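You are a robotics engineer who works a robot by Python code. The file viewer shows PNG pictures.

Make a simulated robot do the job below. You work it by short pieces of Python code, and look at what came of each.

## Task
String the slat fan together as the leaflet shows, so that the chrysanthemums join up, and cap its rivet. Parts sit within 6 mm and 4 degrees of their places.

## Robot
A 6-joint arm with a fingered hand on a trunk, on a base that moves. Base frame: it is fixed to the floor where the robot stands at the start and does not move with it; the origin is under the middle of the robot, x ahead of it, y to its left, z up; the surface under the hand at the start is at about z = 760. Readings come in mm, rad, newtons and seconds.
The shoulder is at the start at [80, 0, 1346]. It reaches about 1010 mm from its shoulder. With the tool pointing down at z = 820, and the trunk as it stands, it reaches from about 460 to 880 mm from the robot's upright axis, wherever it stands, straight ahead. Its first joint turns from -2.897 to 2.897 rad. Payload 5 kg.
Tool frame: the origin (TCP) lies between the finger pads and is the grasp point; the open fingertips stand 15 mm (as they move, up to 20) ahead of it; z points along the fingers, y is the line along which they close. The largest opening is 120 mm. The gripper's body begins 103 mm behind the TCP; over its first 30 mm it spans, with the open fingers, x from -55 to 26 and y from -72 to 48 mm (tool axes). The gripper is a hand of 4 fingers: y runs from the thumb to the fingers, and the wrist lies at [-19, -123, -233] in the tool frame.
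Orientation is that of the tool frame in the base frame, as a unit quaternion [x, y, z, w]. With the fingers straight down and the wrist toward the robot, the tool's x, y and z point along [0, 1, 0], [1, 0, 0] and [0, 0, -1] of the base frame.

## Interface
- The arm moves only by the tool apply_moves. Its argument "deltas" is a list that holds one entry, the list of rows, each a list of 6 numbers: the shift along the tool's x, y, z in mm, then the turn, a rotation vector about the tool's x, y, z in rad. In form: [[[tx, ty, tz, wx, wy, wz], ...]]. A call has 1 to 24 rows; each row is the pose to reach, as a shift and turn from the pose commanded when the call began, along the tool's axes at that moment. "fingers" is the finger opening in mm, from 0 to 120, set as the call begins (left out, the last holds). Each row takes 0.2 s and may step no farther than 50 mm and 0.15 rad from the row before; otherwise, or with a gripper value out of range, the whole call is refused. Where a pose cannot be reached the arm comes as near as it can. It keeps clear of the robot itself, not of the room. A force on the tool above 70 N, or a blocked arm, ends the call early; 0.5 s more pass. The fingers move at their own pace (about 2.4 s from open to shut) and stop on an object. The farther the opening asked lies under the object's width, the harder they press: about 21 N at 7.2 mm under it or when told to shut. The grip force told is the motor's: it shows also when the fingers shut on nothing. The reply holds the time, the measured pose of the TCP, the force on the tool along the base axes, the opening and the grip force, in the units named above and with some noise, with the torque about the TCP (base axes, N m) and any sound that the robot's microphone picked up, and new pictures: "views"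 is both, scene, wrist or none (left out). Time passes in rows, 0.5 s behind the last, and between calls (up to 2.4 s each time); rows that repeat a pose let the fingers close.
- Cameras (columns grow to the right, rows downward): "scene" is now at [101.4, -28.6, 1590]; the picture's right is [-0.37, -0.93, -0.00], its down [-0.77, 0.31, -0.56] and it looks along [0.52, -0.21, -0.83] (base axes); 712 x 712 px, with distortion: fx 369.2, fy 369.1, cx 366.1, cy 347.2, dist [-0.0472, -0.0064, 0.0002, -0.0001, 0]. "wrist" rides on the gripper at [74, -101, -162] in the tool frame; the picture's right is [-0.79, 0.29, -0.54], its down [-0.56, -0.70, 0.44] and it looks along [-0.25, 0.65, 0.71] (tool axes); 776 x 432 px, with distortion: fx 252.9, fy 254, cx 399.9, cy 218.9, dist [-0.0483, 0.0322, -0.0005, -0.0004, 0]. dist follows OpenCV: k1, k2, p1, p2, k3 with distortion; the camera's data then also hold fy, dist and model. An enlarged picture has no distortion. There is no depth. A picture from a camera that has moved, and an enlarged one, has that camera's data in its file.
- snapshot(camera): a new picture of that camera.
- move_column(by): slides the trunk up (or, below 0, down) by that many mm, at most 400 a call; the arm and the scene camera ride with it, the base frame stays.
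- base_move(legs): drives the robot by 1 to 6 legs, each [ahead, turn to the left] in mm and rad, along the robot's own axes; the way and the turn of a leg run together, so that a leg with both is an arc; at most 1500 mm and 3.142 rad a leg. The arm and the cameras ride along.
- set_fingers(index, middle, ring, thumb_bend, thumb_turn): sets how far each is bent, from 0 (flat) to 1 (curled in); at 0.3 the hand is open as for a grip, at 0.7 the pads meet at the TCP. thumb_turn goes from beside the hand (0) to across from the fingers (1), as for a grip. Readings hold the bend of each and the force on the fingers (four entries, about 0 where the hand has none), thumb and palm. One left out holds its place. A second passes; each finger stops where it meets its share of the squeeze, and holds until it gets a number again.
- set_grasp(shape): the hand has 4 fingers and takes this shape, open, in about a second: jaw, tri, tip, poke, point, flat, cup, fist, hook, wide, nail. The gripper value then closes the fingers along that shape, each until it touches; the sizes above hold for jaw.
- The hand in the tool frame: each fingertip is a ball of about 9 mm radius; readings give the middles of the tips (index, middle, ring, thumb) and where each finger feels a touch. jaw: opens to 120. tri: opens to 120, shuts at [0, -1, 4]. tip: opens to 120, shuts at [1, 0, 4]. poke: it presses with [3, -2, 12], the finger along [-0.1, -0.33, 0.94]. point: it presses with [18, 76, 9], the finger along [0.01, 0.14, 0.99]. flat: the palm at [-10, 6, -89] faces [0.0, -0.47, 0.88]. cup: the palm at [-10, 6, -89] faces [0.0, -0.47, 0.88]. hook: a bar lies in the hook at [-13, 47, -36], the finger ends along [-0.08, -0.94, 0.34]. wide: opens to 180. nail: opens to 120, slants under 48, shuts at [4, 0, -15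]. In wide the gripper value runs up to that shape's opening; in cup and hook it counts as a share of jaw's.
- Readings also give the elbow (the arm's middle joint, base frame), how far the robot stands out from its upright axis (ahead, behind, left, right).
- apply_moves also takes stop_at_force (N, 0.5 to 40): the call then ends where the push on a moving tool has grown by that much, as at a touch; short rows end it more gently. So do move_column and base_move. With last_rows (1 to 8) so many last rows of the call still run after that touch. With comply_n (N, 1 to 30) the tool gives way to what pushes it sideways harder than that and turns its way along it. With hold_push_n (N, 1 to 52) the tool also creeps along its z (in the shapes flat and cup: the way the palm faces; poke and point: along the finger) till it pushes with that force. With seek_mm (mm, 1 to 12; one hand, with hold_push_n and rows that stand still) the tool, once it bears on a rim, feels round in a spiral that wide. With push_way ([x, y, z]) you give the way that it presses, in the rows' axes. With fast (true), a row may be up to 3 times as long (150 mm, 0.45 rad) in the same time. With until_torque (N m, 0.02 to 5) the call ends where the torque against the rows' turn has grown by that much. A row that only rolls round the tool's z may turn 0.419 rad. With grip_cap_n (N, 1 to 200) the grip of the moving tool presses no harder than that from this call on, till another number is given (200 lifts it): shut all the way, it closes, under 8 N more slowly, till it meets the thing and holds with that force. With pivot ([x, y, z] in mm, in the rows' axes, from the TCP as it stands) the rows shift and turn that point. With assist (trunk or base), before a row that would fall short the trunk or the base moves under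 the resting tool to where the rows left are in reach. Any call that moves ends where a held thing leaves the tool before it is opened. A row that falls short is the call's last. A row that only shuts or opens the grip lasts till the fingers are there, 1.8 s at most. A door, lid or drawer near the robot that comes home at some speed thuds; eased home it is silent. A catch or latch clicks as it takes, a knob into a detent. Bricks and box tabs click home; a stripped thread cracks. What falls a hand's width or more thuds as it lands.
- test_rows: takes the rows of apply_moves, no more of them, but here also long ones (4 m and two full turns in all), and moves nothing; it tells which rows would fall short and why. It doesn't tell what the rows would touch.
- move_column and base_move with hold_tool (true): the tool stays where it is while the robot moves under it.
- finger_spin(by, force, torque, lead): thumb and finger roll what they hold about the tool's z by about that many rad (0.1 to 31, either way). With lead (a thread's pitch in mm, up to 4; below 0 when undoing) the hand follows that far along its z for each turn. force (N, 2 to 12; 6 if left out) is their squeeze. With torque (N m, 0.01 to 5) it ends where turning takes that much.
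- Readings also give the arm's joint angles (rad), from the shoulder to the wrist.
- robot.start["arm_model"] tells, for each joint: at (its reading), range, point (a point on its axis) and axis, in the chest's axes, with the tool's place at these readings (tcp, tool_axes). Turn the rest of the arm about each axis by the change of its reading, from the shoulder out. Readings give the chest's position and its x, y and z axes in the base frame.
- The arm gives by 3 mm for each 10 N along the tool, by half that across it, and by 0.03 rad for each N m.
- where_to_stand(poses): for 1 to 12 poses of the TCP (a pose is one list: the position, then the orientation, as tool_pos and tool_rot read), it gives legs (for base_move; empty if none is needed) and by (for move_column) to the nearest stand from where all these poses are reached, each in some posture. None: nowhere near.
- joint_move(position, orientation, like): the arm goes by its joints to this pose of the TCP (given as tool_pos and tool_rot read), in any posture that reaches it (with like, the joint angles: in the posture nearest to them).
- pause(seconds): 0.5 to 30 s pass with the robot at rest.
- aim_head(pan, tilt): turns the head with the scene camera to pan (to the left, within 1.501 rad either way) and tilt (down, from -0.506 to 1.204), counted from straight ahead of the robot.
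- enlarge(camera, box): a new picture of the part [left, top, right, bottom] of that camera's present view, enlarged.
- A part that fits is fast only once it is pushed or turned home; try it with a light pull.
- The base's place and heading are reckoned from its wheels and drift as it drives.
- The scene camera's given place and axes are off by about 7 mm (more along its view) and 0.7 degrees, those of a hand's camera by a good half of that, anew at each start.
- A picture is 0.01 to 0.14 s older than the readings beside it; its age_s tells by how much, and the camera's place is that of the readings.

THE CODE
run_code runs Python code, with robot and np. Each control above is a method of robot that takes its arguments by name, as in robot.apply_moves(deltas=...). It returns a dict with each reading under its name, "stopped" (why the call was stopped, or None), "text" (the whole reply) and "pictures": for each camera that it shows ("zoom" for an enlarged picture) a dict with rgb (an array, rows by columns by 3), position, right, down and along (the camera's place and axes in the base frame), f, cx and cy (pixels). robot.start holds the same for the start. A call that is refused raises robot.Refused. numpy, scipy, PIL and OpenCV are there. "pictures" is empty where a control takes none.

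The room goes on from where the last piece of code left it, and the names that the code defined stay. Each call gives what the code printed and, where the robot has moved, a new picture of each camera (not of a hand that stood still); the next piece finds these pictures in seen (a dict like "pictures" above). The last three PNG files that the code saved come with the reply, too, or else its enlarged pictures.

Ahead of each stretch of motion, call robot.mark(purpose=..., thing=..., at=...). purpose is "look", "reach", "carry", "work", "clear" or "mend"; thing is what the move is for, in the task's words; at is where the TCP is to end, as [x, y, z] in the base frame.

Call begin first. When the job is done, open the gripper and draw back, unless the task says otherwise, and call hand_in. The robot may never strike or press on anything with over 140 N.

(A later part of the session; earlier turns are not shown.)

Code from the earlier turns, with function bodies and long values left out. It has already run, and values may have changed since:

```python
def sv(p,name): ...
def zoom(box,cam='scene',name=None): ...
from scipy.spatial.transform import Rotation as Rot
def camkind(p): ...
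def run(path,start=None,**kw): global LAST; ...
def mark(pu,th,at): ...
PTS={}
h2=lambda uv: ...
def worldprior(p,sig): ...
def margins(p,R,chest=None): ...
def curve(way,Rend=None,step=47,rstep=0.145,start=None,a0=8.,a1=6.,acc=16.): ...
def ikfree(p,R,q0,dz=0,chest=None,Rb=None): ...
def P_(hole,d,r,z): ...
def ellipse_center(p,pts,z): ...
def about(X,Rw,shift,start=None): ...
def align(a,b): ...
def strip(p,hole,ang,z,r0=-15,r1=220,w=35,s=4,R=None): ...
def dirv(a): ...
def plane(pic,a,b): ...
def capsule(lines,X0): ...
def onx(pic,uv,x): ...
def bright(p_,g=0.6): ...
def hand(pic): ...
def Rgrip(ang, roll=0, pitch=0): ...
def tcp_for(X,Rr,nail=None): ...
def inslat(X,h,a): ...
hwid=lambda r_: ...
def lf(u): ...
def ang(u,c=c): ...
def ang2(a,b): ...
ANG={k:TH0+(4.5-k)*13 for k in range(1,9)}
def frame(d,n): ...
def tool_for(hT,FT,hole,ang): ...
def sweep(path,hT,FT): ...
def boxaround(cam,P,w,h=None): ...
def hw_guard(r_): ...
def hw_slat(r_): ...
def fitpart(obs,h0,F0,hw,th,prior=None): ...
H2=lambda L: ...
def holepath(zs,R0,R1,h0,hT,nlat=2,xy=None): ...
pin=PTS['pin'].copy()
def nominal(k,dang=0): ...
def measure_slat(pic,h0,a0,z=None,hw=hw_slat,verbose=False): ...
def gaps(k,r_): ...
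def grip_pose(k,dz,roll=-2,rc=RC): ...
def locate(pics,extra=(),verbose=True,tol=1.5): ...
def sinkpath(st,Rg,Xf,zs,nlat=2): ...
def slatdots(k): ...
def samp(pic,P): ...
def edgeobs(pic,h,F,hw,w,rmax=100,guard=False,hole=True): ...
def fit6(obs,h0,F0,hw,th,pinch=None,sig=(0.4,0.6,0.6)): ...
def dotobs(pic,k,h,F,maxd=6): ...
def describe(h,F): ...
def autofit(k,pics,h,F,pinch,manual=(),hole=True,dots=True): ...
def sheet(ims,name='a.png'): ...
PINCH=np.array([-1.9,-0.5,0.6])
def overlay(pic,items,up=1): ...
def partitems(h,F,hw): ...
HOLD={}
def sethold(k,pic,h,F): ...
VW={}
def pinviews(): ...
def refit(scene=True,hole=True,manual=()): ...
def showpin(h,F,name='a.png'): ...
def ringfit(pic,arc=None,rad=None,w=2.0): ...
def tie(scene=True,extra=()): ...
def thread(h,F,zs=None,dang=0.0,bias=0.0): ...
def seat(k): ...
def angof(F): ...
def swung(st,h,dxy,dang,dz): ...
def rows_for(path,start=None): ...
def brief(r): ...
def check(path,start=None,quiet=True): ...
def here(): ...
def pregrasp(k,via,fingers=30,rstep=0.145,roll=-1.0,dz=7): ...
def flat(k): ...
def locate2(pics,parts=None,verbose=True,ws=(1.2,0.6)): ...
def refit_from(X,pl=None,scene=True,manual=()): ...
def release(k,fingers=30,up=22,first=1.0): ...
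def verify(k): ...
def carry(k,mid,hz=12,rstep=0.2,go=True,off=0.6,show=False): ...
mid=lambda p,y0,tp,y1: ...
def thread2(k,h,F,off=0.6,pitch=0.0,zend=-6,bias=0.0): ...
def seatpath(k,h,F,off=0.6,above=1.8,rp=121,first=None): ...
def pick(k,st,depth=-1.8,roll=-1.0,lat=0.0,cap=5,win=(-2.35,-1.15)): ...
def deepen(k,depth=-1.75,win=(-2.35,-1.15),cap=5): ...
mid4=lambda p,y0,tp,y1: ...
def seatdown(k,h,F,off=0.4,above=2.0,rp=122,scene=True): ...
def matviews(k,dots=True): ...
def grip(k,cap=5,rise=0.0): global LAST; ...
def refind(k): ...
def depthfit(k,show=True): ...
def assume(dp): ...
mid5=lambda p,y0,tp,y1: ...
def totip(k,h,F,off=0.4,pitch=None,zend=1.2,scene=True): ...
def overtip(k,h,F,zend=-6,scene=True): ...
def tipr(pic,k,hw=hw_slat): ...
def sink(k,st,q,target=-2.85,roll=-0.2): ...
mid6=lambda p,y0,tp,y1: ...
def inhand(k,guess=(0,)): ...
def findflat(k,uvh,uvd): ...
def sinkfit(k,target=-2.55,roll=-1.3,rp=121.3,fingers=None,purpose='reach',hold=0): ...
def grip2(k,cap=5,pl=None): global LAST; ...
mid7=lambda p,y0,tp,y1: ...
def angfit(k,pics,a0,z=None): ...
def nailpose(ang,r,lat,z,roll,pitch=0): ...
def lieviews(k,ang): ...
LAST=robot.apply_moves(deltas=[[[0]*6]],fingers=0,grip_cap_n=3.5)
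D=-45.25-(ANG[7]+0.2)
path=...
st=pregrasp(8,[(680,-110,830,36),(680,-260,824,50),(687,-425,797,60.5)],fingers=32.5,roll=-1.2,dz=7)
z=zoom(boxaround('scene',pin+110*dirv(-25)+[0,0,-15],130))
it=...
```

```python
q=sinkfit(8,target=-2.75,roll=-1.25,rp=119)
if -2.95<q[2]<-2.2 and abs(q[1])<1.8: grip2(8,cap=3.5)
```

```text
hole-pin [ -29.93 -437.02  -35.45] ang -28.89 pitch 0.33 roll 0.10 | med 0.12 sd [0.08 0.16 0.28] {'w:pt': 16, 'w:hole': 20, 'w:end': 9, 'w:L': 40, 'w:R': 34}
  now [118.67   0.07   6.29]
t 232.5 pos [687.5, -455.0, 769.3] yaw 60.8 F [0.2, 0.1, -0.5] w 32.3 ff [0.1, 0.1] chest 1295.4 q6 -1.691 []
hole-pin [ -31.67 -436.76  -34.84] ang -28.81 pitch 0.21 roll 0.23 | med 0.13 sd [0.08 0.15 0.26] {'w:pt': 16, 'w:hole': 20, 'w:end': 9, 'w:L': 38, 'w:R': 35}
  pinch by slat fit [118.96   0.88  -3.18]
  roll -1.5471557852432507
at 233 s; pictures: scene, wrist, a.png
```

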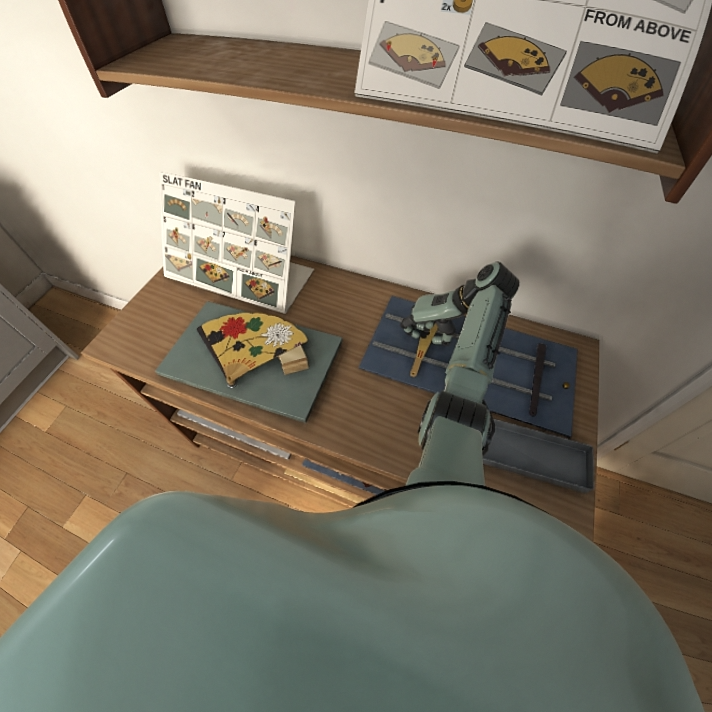

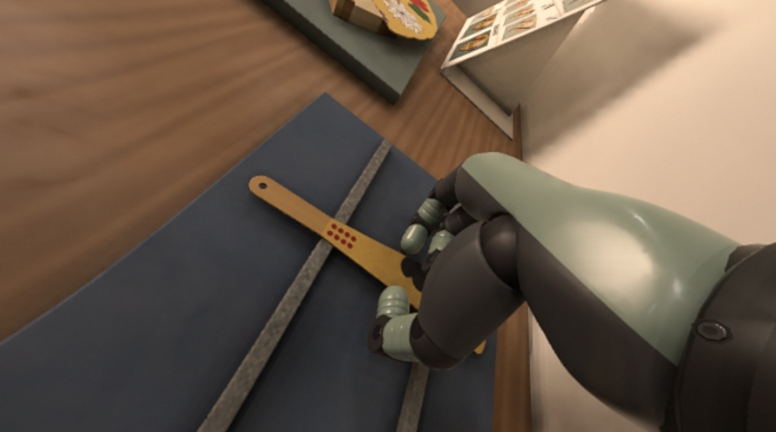

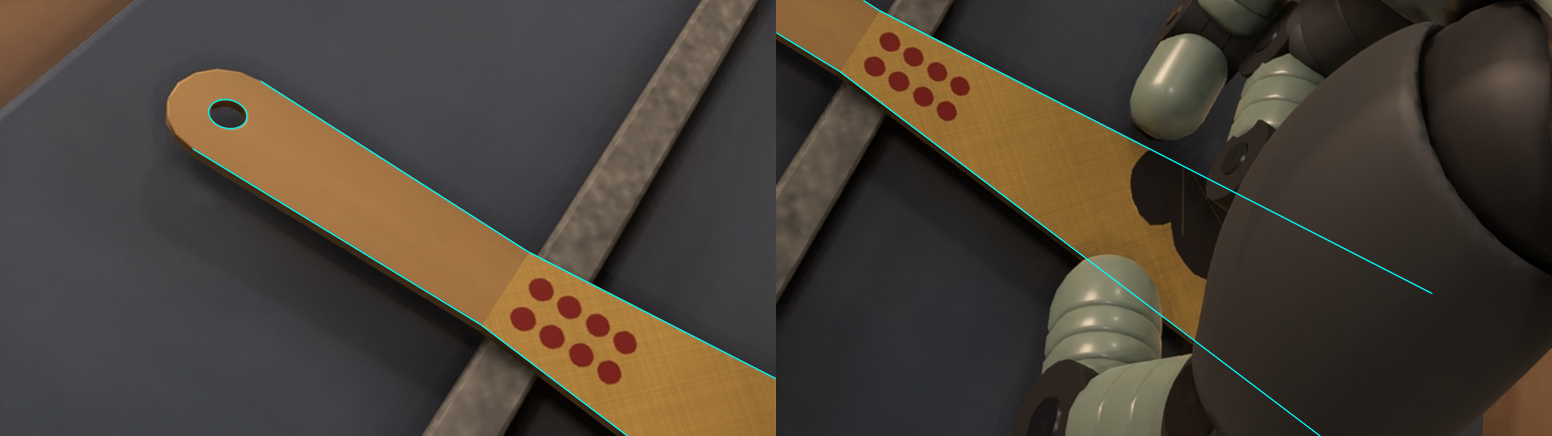

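```python
def nudge(k,q,target=-2.6,droll=0):
    st=hand(VW['f']);p,R=st;R1=R@Rot.from_rotvec([-np.radians(droll),0,0]).as_matrix();path=[(p+R@PINCH-R1@PINCH+[0,0,target-q[2]],R1)]
    mark('reach','slat %d'%k,path[-1][0]);run(path,start=st);q=depthfit(k);print('  roll',np.degrees(np.arcsin(hand(VW['f'])[1][2,1])));return q
q=nudge(8,q,-2.7,droll=0.2)
if -2.95<q[2]<-2.2 and abs(q[1])<1.8: grip2(8,cap=3.5)
```

```text
t 232.9 pos [687.6, -454.5, 769.2] yaw 60.8 F [-0.3, 0.2, 0.3] w 32.3 ff [0.0, 0.0] chest 1295.4 q6 -1.693 []
hole-pin [ -30.04 -438.09  -35.78] ang -28.75 pitch 0.30 roll 0.12 | med 0.13 sd [0.08 0.15 0.26] {'w:pt': 16, 'w:hole': 20, 'w:end': 9, 'w:L': 38, 'w:R': 34}
  pinch by slat fit [118.73   1.84  -2.24]
  roll -1.6136811692581214
at 233 s; pictures: scene, wrist, a.png
```

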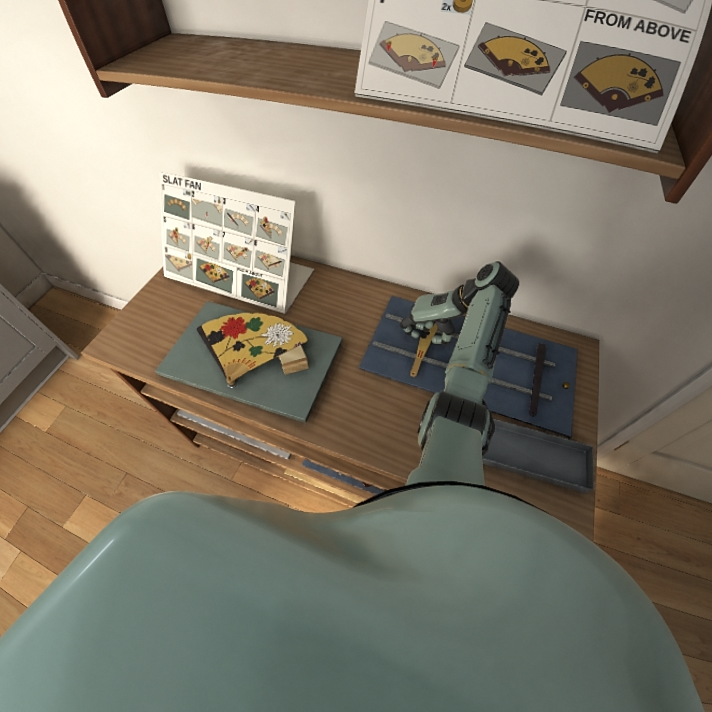

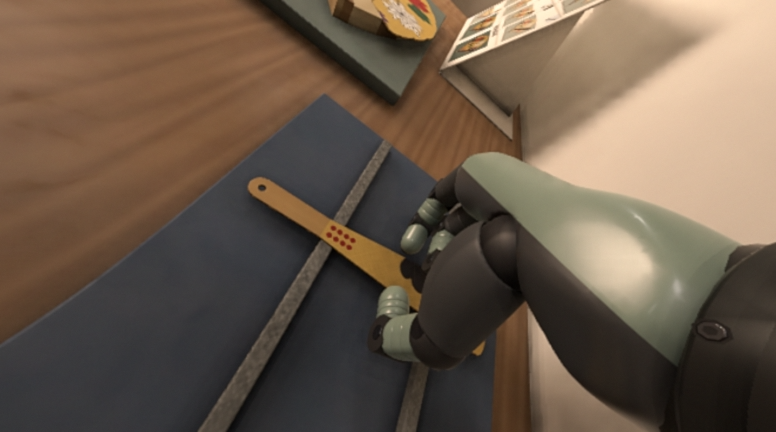

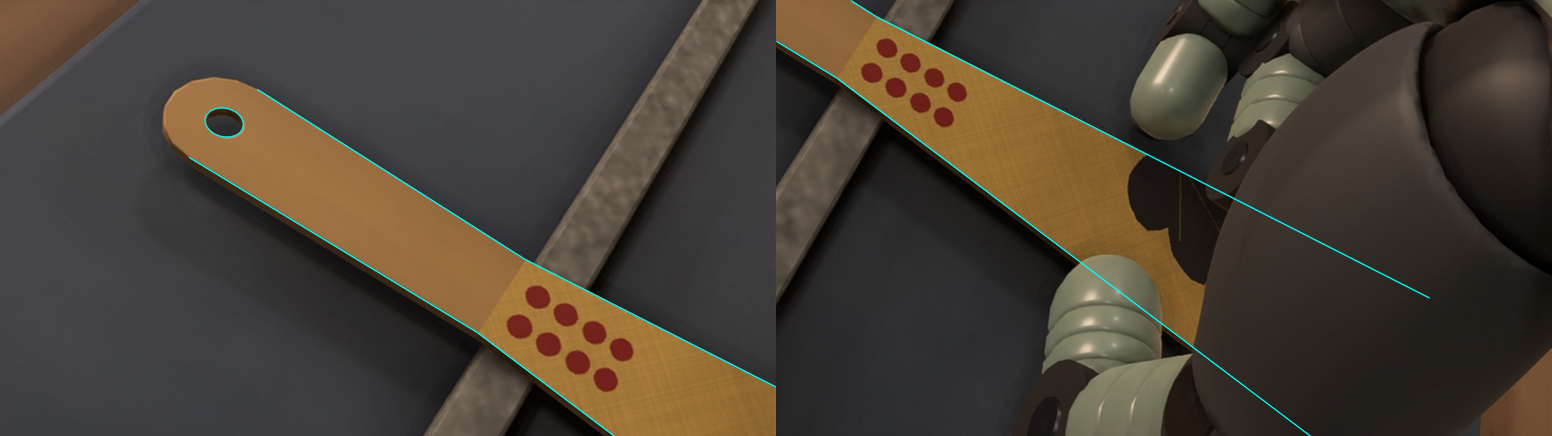

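```python
grip2(8,cap=3.5)
```

```text
t 234.0 pos [687.5, -454.5, 769.2] yaw 60.8 F [-0.3, 0.7, 0.1] w 24.3 ff [4.5, 4.7] chest 1295.4 q6 -1.693 ['mean force: [-0.25, -0.01, 0.58]', 'touch: [[-2.5, 14.9, -7.1], -, -, [-1.3, -16.8, -6.5]]']
[3.4, 21.4, -14.5] [3.4, -24.6, -16.1]
hole-pin [ -28.81 -436.67  -35.78] ang -29.29 pitch 0.31 roll 0.13 | med 0.13 sd [0.08 0.15 0.26] {'w:pt': 16, 'w:hole': 20, 'w:end': 9, 'w:L': 38, 'w:R': 35}
  in hand [116.35  -1.36  -0.45] pinch [118.23   1.07  -2.18]
at 234 s; pictures: scene, wrist, a.png
```

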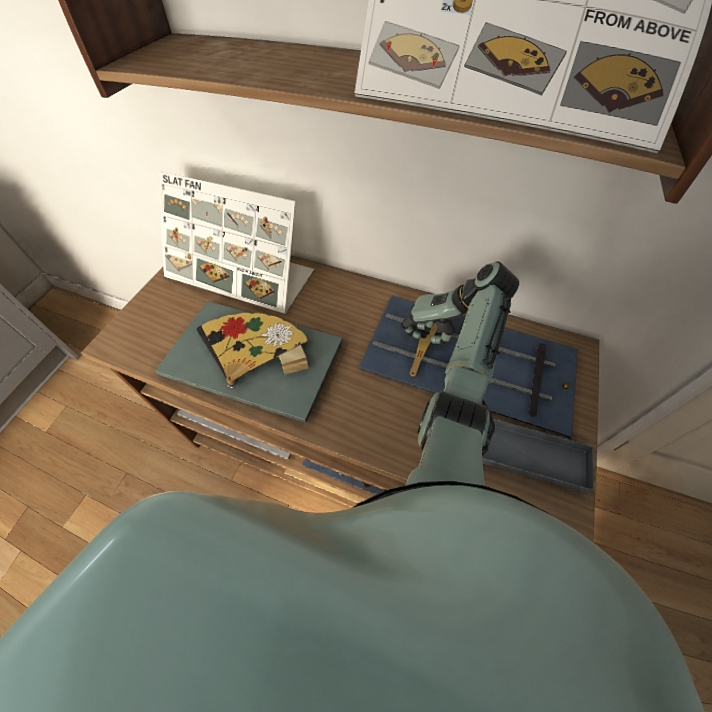

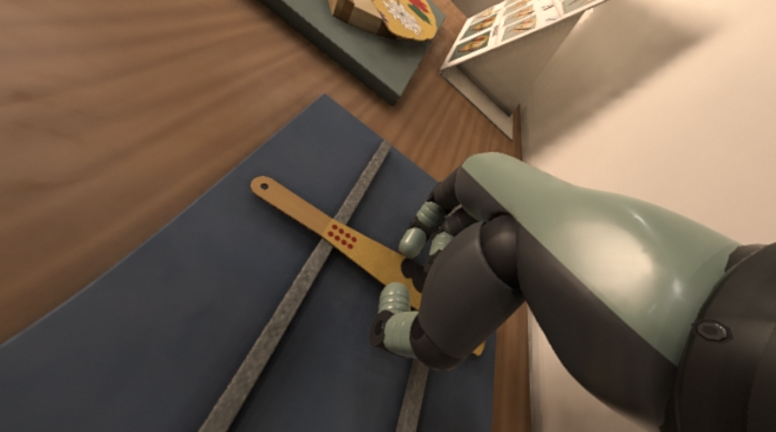

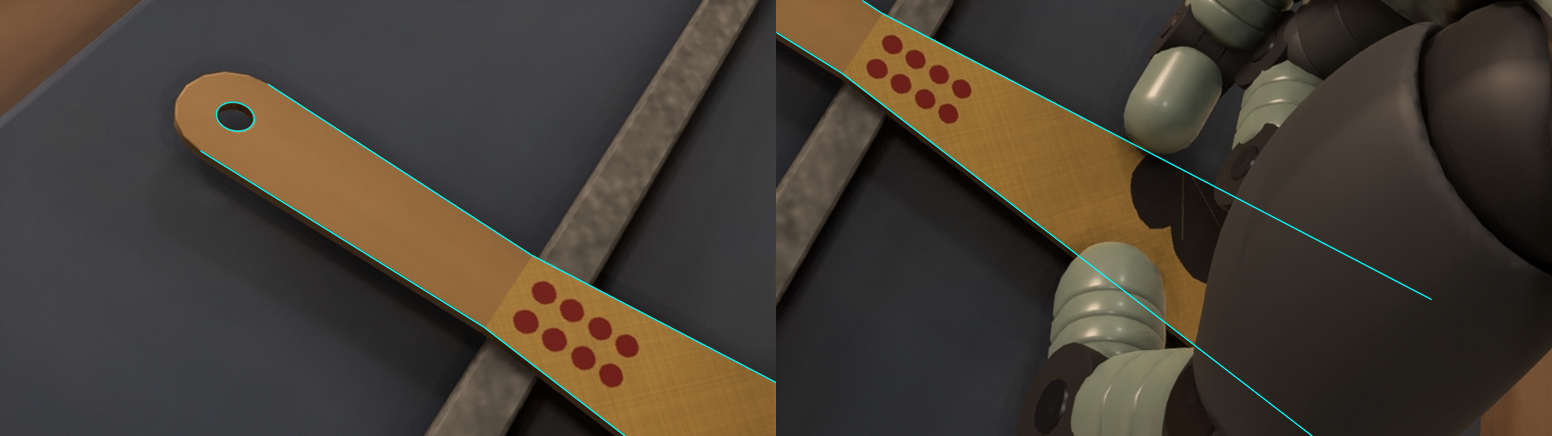

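```python
assume(-4.5)
mid8=lambda p,y0,tp,y1:[(p[0]-4,p[1]+35,p[2]+42,y0-2),(668,-270,829,42),(656,-140,830,24)]
r=carry(8,mid8,hz=11,rstep=0.145,off=0.2)
if r: h,F=r
```

```text
assumed [115.9   -1.65  -9.72]
12 rows; min margins [ 65.23   0.22 911.84] [0 2 8]
t 236.9 pos [652.4, -72.4, 816.5] yaw 19.0 F [-0.4, -0.7, 0.1] w 24.1 ff [3.8, 3.8] chest 1295.4 q6 -1.489 ['touch: [[-2.2, 14.8, -7.0], -, -, [-1.9, -17.2, -6.6]]']
  ring a [0.37 0.72] 35 0.04   ring s [-0.18 -0.13] 35 0.05 
hole-pin [-1.66 -1.78 12.84] ang -71.15 pitch -1.15 roll 5.47 | med 0.64 sd [0.17 0.08 0.26] {'w:pt': 8, 's:pt': 8, 'w:hole': 40, 'w:end': 15, 'w:L': 25, 'w:R': 35, 's:hole': 7, 's:end': 5, 's:R': 22, 's:L': 12}
  in hand [115.62  -1.59 -11.49] was [115.9   -1.65  -9.72] pinch [118.13   0.97  -1.85]
scene crop origin 0 97 pred pin w [409.01 179.56] s [244.81 397.83]
at 237 s; pictures: scene, wrist, a.png
```

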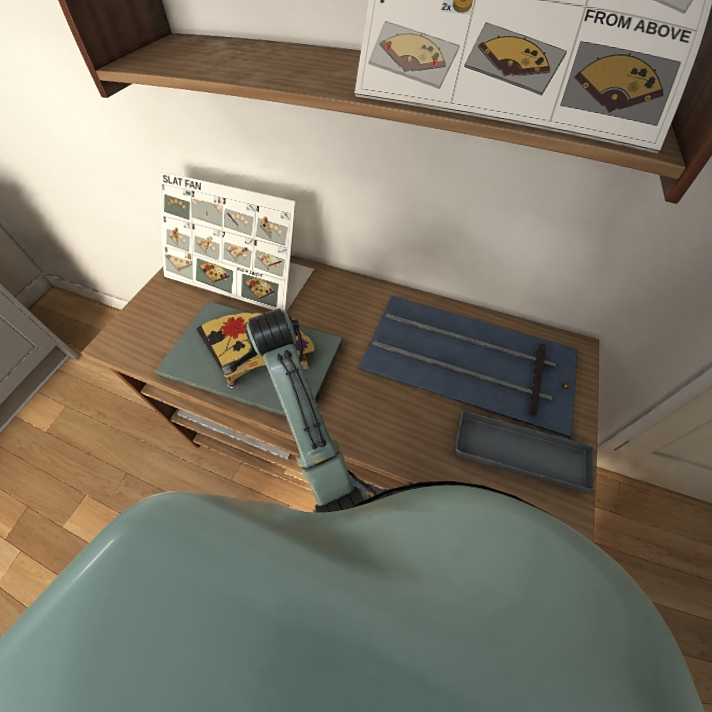

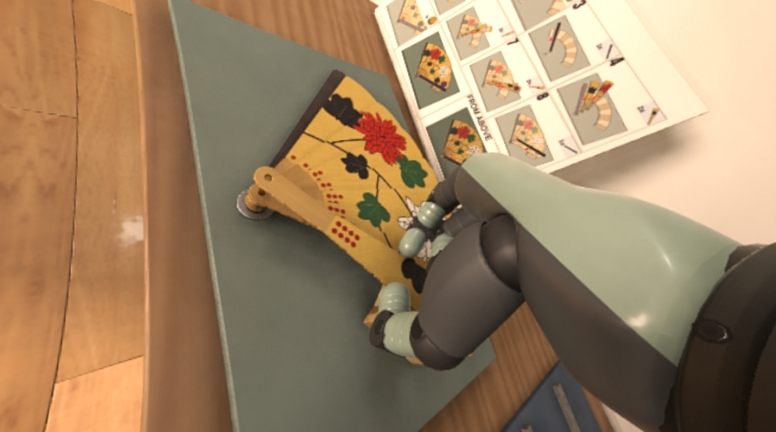

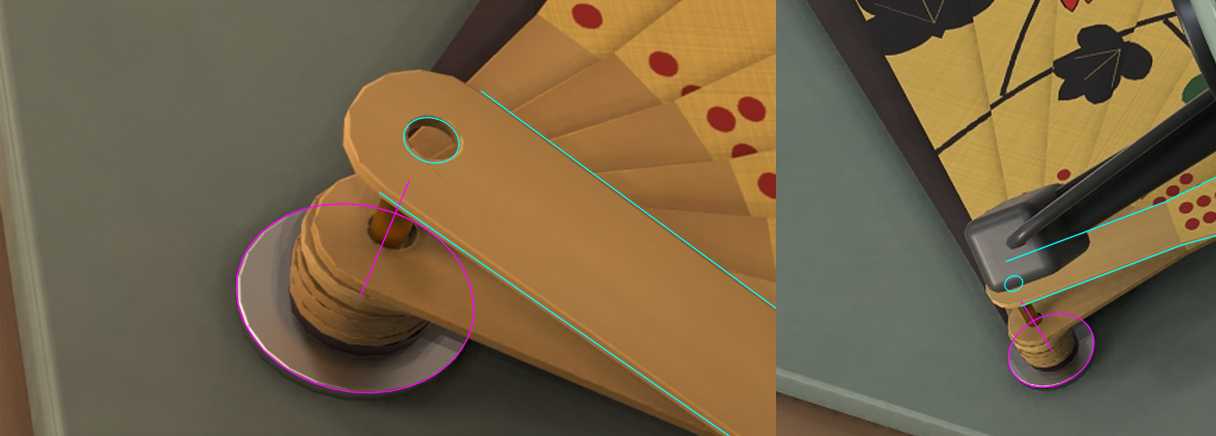

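```python
def refit(scene=True,hole=True,manual=()):
    k=HOLD['k'];p,R=hand(VW['a']);h,F=p+R@HOLD['hT'],R@HOLD['FT']
    h,F=autofit(k,[VW['a'],VW['b']],h,F,(p+R@PINCH,HOLD['pl']),manual=manual,hole=hole)
    if scene and k<=8:
        ob=dotobs(VW['s'],k,h,F,maxd=2)
        h,F=autofit(k,[VW['a'],VW['b']],h,F,(p+R@PINCH,HOLD['pl']),manual=list(manual)+ob,hole=hole)
    print('  in hand',R.T@(h-p),'was',HOLD['hT'],'pinch',F.T@(p+R@PINCH-h))
    return h,F
h,F=refit();showpin(h,F)
```

```text
hole-pin [-1.64 -1.73 12.78] ang -71.28 pitch -1.12 roll 5.06 | med 0.83 sd [0.18 0.1  0.29] {'w:pt': 8, 'w:hole': 40, 'w:end': 15, 'w:L': 25, 'w:R': 35}
hole-pin [-1.7  -1.79 12.93] ang -71.12 pitch -1.16 roll 4.51 | med 0.75 sd [0.17 0.08 0.26] {'s:pt': 8, 'w:pt': 8, 'w:hole': 40, 'w:end': 15, 'w:L': 25, 'w:R': 35}
  in hand [115.62  -1.63 -11.59] was [115.9   -1.65  -9.72] pinch [118.13   0.96  -1.92]
scene crop origin 0 97 pred pin w [409.01 179.56] s [244.81 397.83]
at 237 s; pictures: a.png
```

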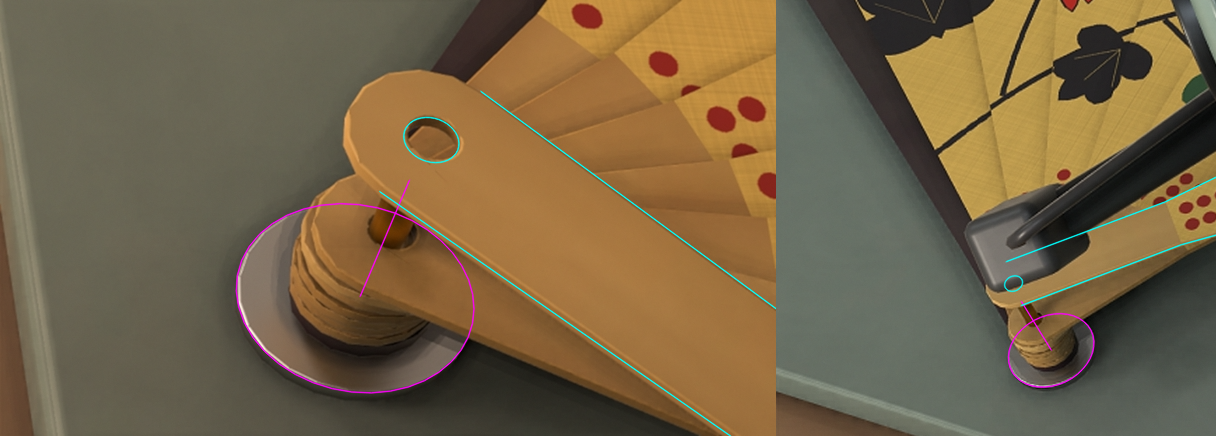

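```python
def refit_b(hole=True,usescene=True,Rb=True):
    k=HOLD['k'];p,R=hand(VW['a']);h,F=p+R@HOLD['hT'],R@HOLD['FT'];pin_=(p+R@PINCH,HOLD['pl']);pics=[VW['a'],VW['b']]
    ob=[o for pp in pics+([VW['s']] if usescene else []) for o in dotobs(pp,k,h,F)]
    h,F,s=fit6(ob,h,F,hw_slat,2,pin_)
    for w in (1.6,1.0,0.6):
        eo=[o for pp in pics for o in edgeobs(pp,h,F,hw_slat,w,hole=hole) if o[1] in ('hole','L')]
        if Rb: eo+=[(o[0],'Rb',o[2]) for pp in pics for o in edgeobs(pp,h-2*F[:,2],F,hw_slat,0.4,hole=False,rmax=48) if o[1]=='R' and w<1]
        h,F,s=fit6(ob+eo,h,F,hw_slat,2,pin_)
    cnt={}
    for pp,kk,_ in ob+eo: key=camkind(pp)+':'+(kk if isinstance(kk,str) else 'pt');cnt[key]=cnt.get(key,0)+1
    print(describe(h,F),'| med %.2f'%np.median(np.abs(s.fun)),'sd',np.sqrt(np.diag(np.linalg.inv(s.jac.T@s.jac)))[:3],cnt)
    print('  in hand',R.T@(h-p),'was',HOLD['hT'],'pinch',F.T@(p+R@PINCH-h));return h,F
h,F=refit_b(Rb=False);h,F=refit_b();showpin(h,F)
```

```text
hole-pin [-1.35 -1.66 12.76] ang -71.27 pitch -0.96 roll -0.91 | med 0.24 sd [0.18 0.08 0.3 ] {'w:pt': 8, 's:pt': 8, 'w:hole': 40, 'w:L': 25}
  in hand [115.63  -1.25 -11.42] was [115.9   -1.65  -9.72] pinch [118.13   1.08  -2.06]
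hole-pin [-1.35 -1.66 12.75] ang -71.28 pitch -0.95 roll -0.84 | med 0.23 sd [0.17 0.08 0.29] {'w:pt': 8, 's:pt': 8, 'w:hole': 40, 'w:L': 25, 'w:Rb': 22}
  in hand [115.63  -1.25 -11.42] was [115.9   -1.65  -9.72] pinch [118.13   1.1   -2.08]
scene crop origin 0 97 pred pin w [409.01 179.56] s [244.81 397.83]
at 237 s; pictures: a.png
```

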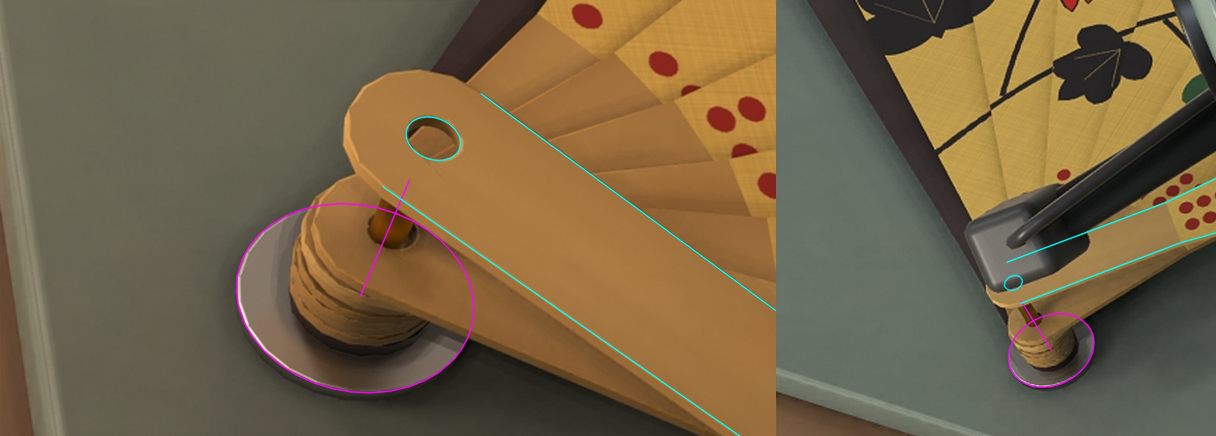

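```python
refit_old=refit
refit=lambda scene=True,hole=True,manual=():refit_b(hole=hole,usescene=scene)
h,F=totip(8,h,F,off=0.25,pitch=0.3,zend=1.2)
```

```text
t 238.1 pos [654.2, -69.4, 807.9] yaw 18.9 F [-0.1, -0.5, -0.2] w 24.1 ff [3.8, 3.9] chest 1295.4 q6 -1.457 ['touch: [[-1.4, 15.7, -6.6], -, -, [-1.3, -16.1, -7.1]]']
  ring a [ 0.23 -1.41] 35 0.05   ring s [ 0.06 -0.04] 35 0.05 
hole-pin [0.23 0.65 2.67] ang -71.12 pitch -0.25 roll -0.64 | med 0.29 sd [0.18 0.08 0.31] {'w:pt': 8, 's:pt': 8, 'w:hole': 40, 'w:L': 33, 'w:Rb': 20}
  in hand [115.56  -1.36 -11.76] was [115.63  -1.25 -11.42] pinch [118.1    0.87  -1.7 ]
scene crop origin 0 97 pred pin w [423.46 198.71] s [245.03 397.73]
at 238 s; pictures: scene, wrist, a.png
```

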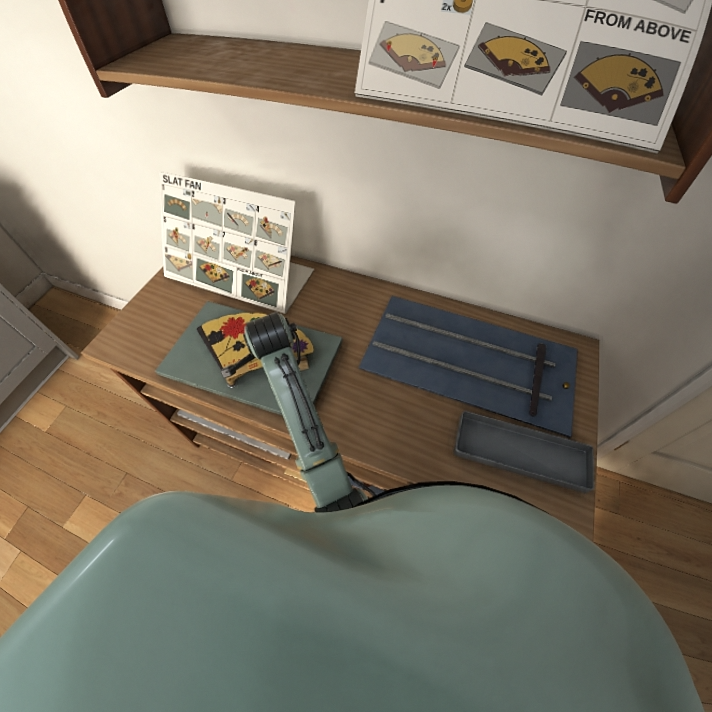

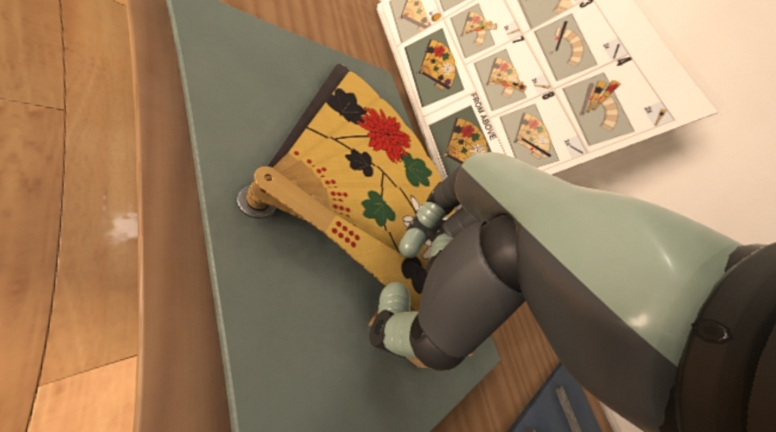

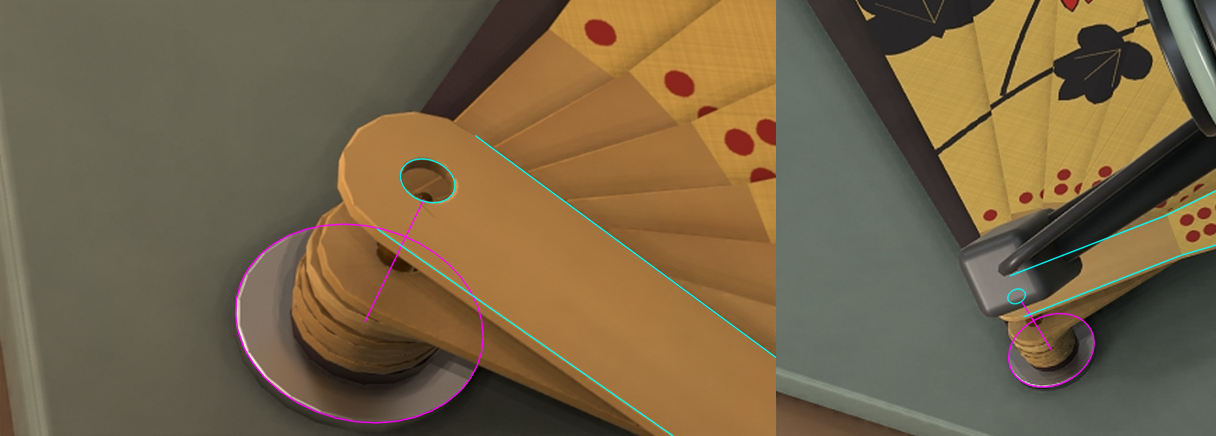

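```python
h,F=overtip(8,h,F,zend=-4.5)
```

```text
t 239.4 pos [653.5, -71.9, 800.0] yaw 18.9 F [-0.9, 0.4, -0.3] w 24.1 ff [3.9, 4.0] chest 1295.4 q6 -1.438 ['touch: [[-2.2, 14.8, -6.9], -, -, [-1.5, -16.6, -5.7]]']
  ring a [0.48 1.05] 35 0.03   ring s [0.09 0.02] 35 0.04 
hole-pin [-0.64 -0.66  0.48] ang -71.21 pitch -2.29 roll -0.37 | med 0.15 sd [0.34 0.12 0.58] {'w:pt': 8, 's:pt': 8, 'w:L': 34, 'w:Rb': 19}
  in hand [115.14  -1.5  -15.97] was [115.56  -1.36 -11.76] pinch [118.2    1.04  -1.88]
scene crop origin 0 97 pred pin w [407.42 173.54] s [245.03 397.78]
at 239 s; pictures: scene, wrist, a.png
```

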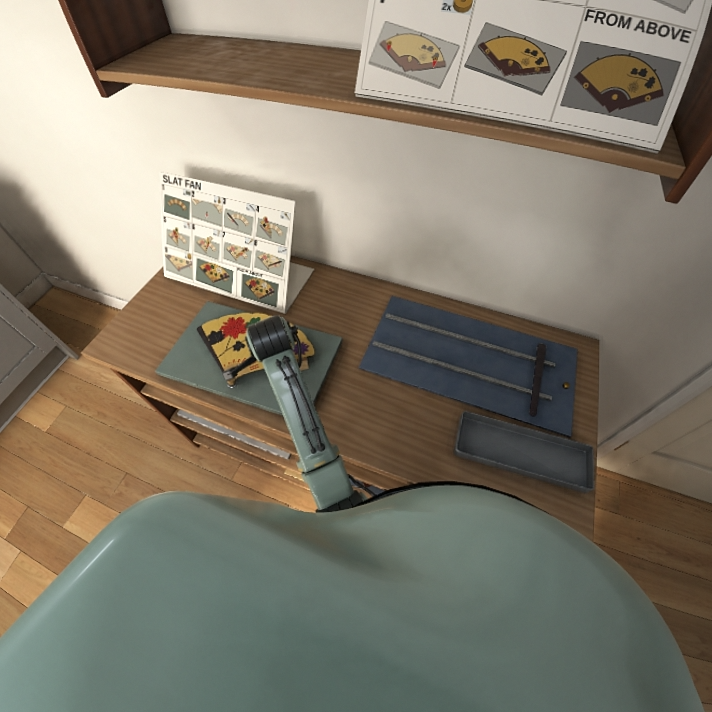

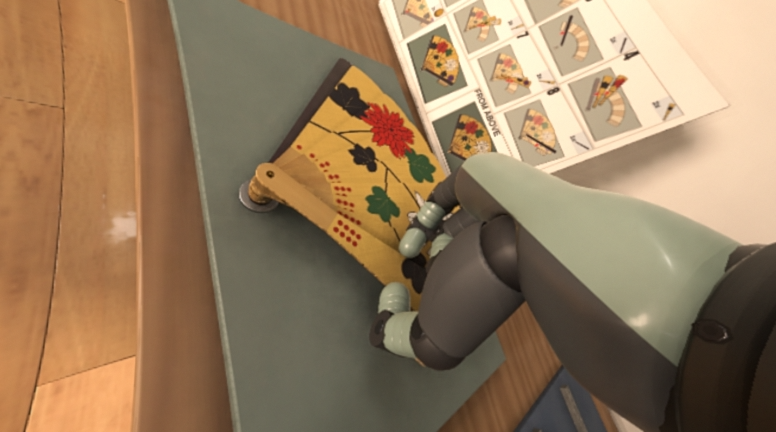

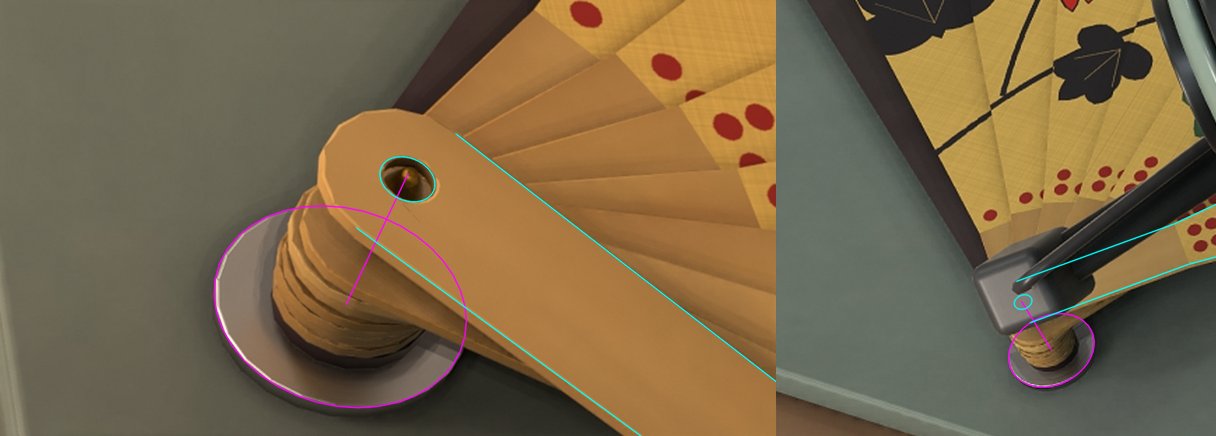

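```python
sethold(8,VW['a'],h,F);h,F=refit_b(hole=True);sethold(8,VW['a'],h,F);st=hand(VW['a'])
Pz=h[2]+118*F[2,0];D=Pz-(seat(8)+1.9);dxy=0.7*(pin-h)[:2];print(D,dxy)
path=[swung(st,h,dxy,0,z) for z in (0.3,-0.8,-D*0.6,-D)]
mark('carry','slat 8',path[-1][0]);run(path,start=st,stop_at_force=2)
pinviews();tie();h,F=refit_b(hole=False);showpin(h,F);print('seat',seat(8)-pin[2],'pinch above seat',h[2]+118*F[2,0]-seat(8))
```

```text
hole-pin [-0.21 -0.53 -0.13] ang -71.54 pitch -1.86 roll -0.32 | med 0.21 sd [0.19 0.09 0.32] {'w:pt': 8, 's:pt': 8, 'w:hole': 40, 'w:L': 34, 'w:Rb': 19}
  in hand [115.18  -1.04 -15.38] was [115.14  -1.5  -15.97] pinch [118.14   1.27  -2.17]
4.341516534287052 [0.15 0.37]
t 241.0 pos [654.3, -70.7, 796.2] yaw 18.9 F [2.1, 0.5, 1.3] w 22.0 ff [3.1, 0.7] chest 1295.4 q6 -1.426 ['touch: [[-0.4, 14.0, -6.7], -, -, [9.6, -14.1, -7.3]]', "stopped in row 4: the force on the tool changed by as much as was asked; the commanded pose now lies on the row's line, as far along as the tool got"]
  ring a [0.98 0.38] 35 0.04   ring s [-0.14 -0.06] 35 0.05 
hole-pin [ 0.18 -0.26 -9.1 ] ang -71.69 pitch 0.30 roll -0.24 | med 0.12 sd [0.38 0.11 0.65] {'w:pt': 8, 's:pt': 8, 'w:L': 33, 'w:Rb': 18}
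  in hand [115.51  -1.53 -10.67] was [115.18  -1.04 -15.38] pinch [117.92   2.32  -1.78]
scene crop origin 0 89 pred pin w [418.65 178.19] s [245.16 389.95]
seat -10.194960873868695 pinch above seat 1.7046869872772277
at 241 s; pictures: scene, wrist, a.png
```

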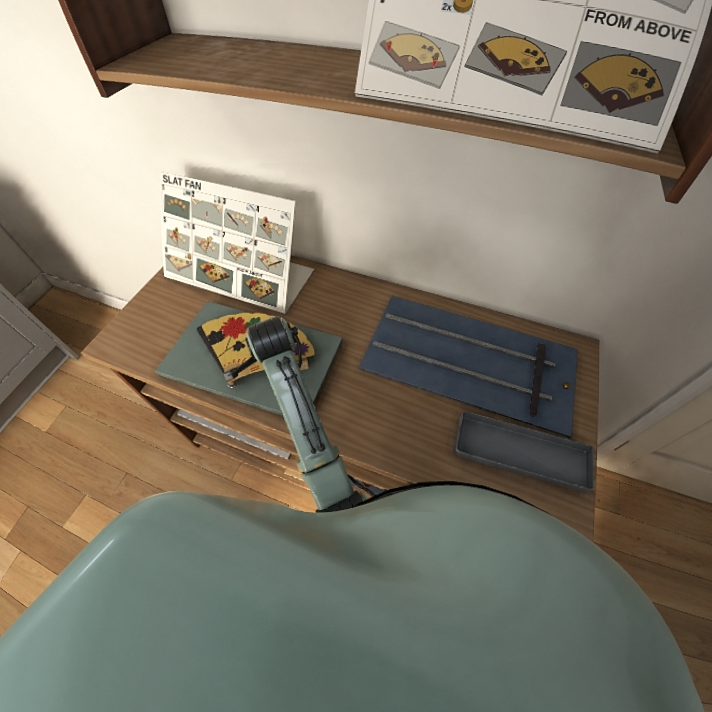

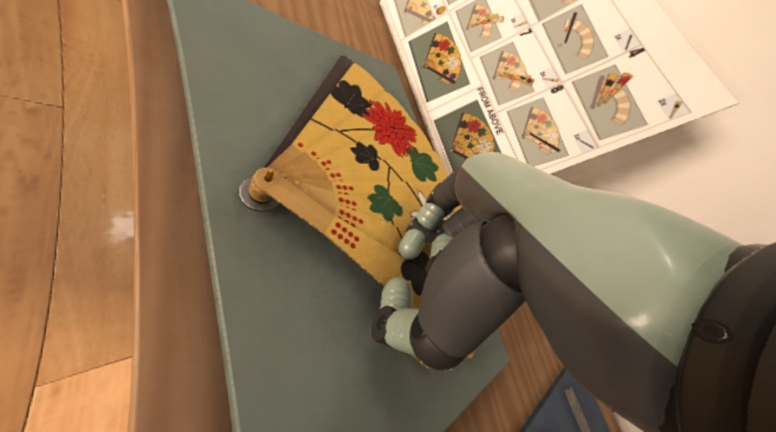

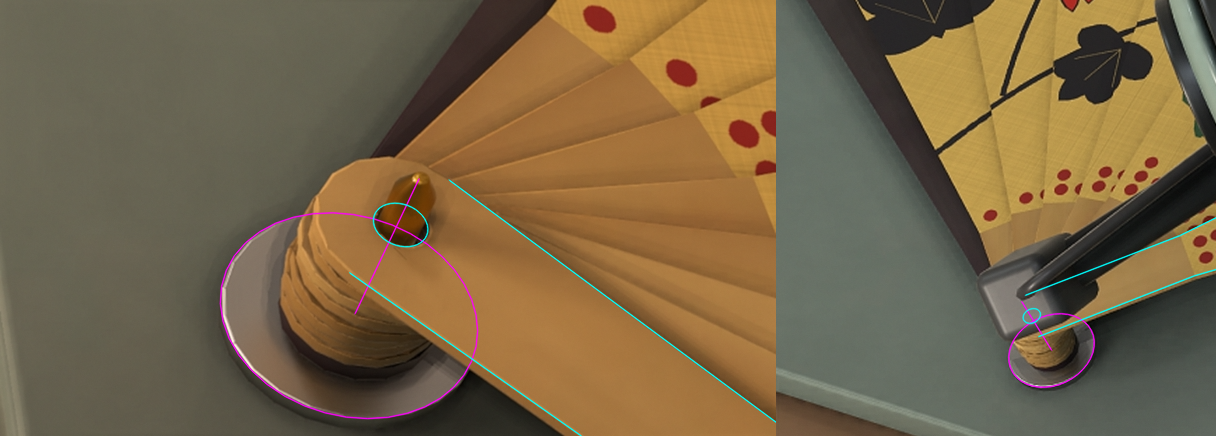

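```python
release(8,fingers=29,first=1.5,up=24);verify(8)
```

```text
t 242.5 pos [653.9, -71.5, 820.7] yaw 19.0 F [-0.5, 0.3, 0.2] w 28.6 ff [0.0, 0.1] chest 1295.4 q6 -1.492 []
  ring a [-0.03  0.23] 35 0.04   ring s [-0.24 -0.04] 33 0.05 
hole-pin [  0.41   0.05 -11.28] ang -71.27 pitch 0.36 roll 0.88 | med 0.37 sd [0.36 0.13 0.63] {'w:pt': 8, 's:pt': 8, 'w:end': 9, 'w:L': 24, 'w:R': 25, 's:end': 8, 's:R': 20, 's:L': 4}
  nominal z -10.194960873868695 ang -71.35
at 242 s; pictures: scene, wrist, a.png, b.png
```

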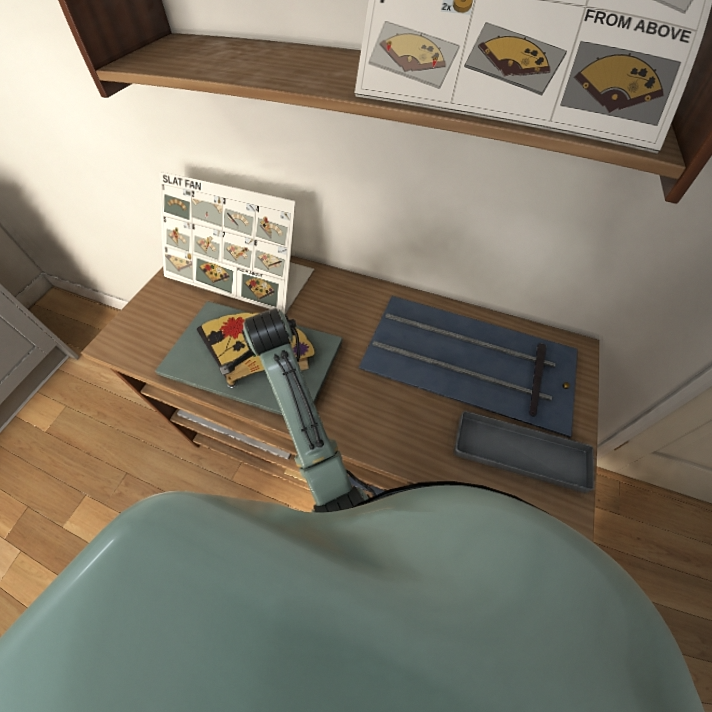

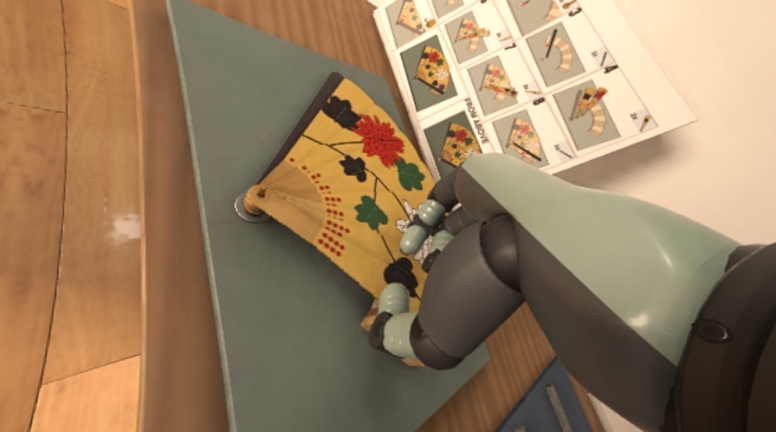

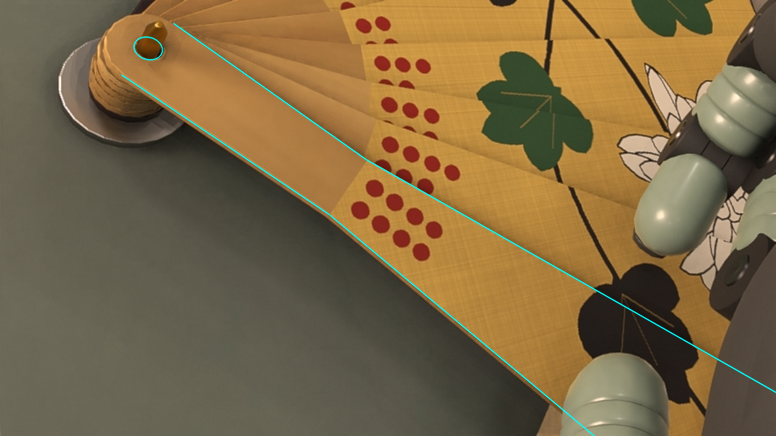

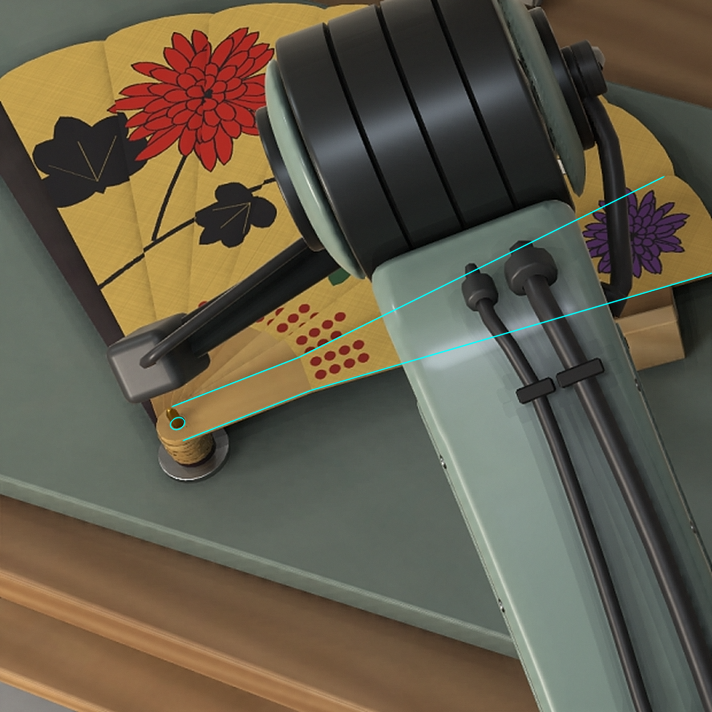

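```python
a_=zoom([455,60,680,190],'wrist');b_=zoom(boxaround('scene',np.r_[PTS['gA'][:2],774]+100*dirv(-28.66)+20*dirv(-118.7),90));c_=zoom(boxaround('scene',PTS['cap'],24))
sv(a_,'a.png');sv(b_,'b.png');sv(c_,'c.png');VW['gs']=b_;VW['cs']=c_
print(PTS['gA'],PTS['cap'])
st=here()
for dzc in (0,-20,-40,-60):
    out=[]
    for rp in (100,):
        tp=np.r_[(PTS['gA']+rp*dirv(-28.66))[:2],772];Rg=Rgrip(-28.66,-1.2)
        path=curve([(640,-130,830,25),(600,-350,825,45),(550,-620,800,60),(tp[0],tp[1],tp[2],61.3)],Rend=Rg,start=st)
        q=np.array(LAST['joint angles']);m=[]
        for p_,R_ in path: q,mm=ikfree(p_,R_,q,dz=dzc);m.append(mm)
        print(dzc,np.array(m).min(0),'end',m[-1],'lift25',ikfree(tp+[0,0,25],Rg,q,dz=dzc)[1])
```

```text
[ 442.54 -652.84  774.25] [ 502.87 -766.61  770.42]
0 [ 11.03   0.04 904.01] end [  11.03    0.25 1079.58] lift25 [  20.39    0.16 1070.96]
-20 [ 18.58   0.   887.09] end [  18.58    0.18 1052.11] lift25 [  27.35    0.11 1048.24]
-40 [ 25.65  -0.04 870.77] end [  25.65    0.12 1028.68] lift25 [  33.81    0.06 1027.75]
-60 [ 32.24  -0.07 855.13] end [  32.24    0.07 1007.7 ] lift25 [  39.78    0.01 1008.92]
at 242 s; pictures: a.png, b.png, c.png
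```

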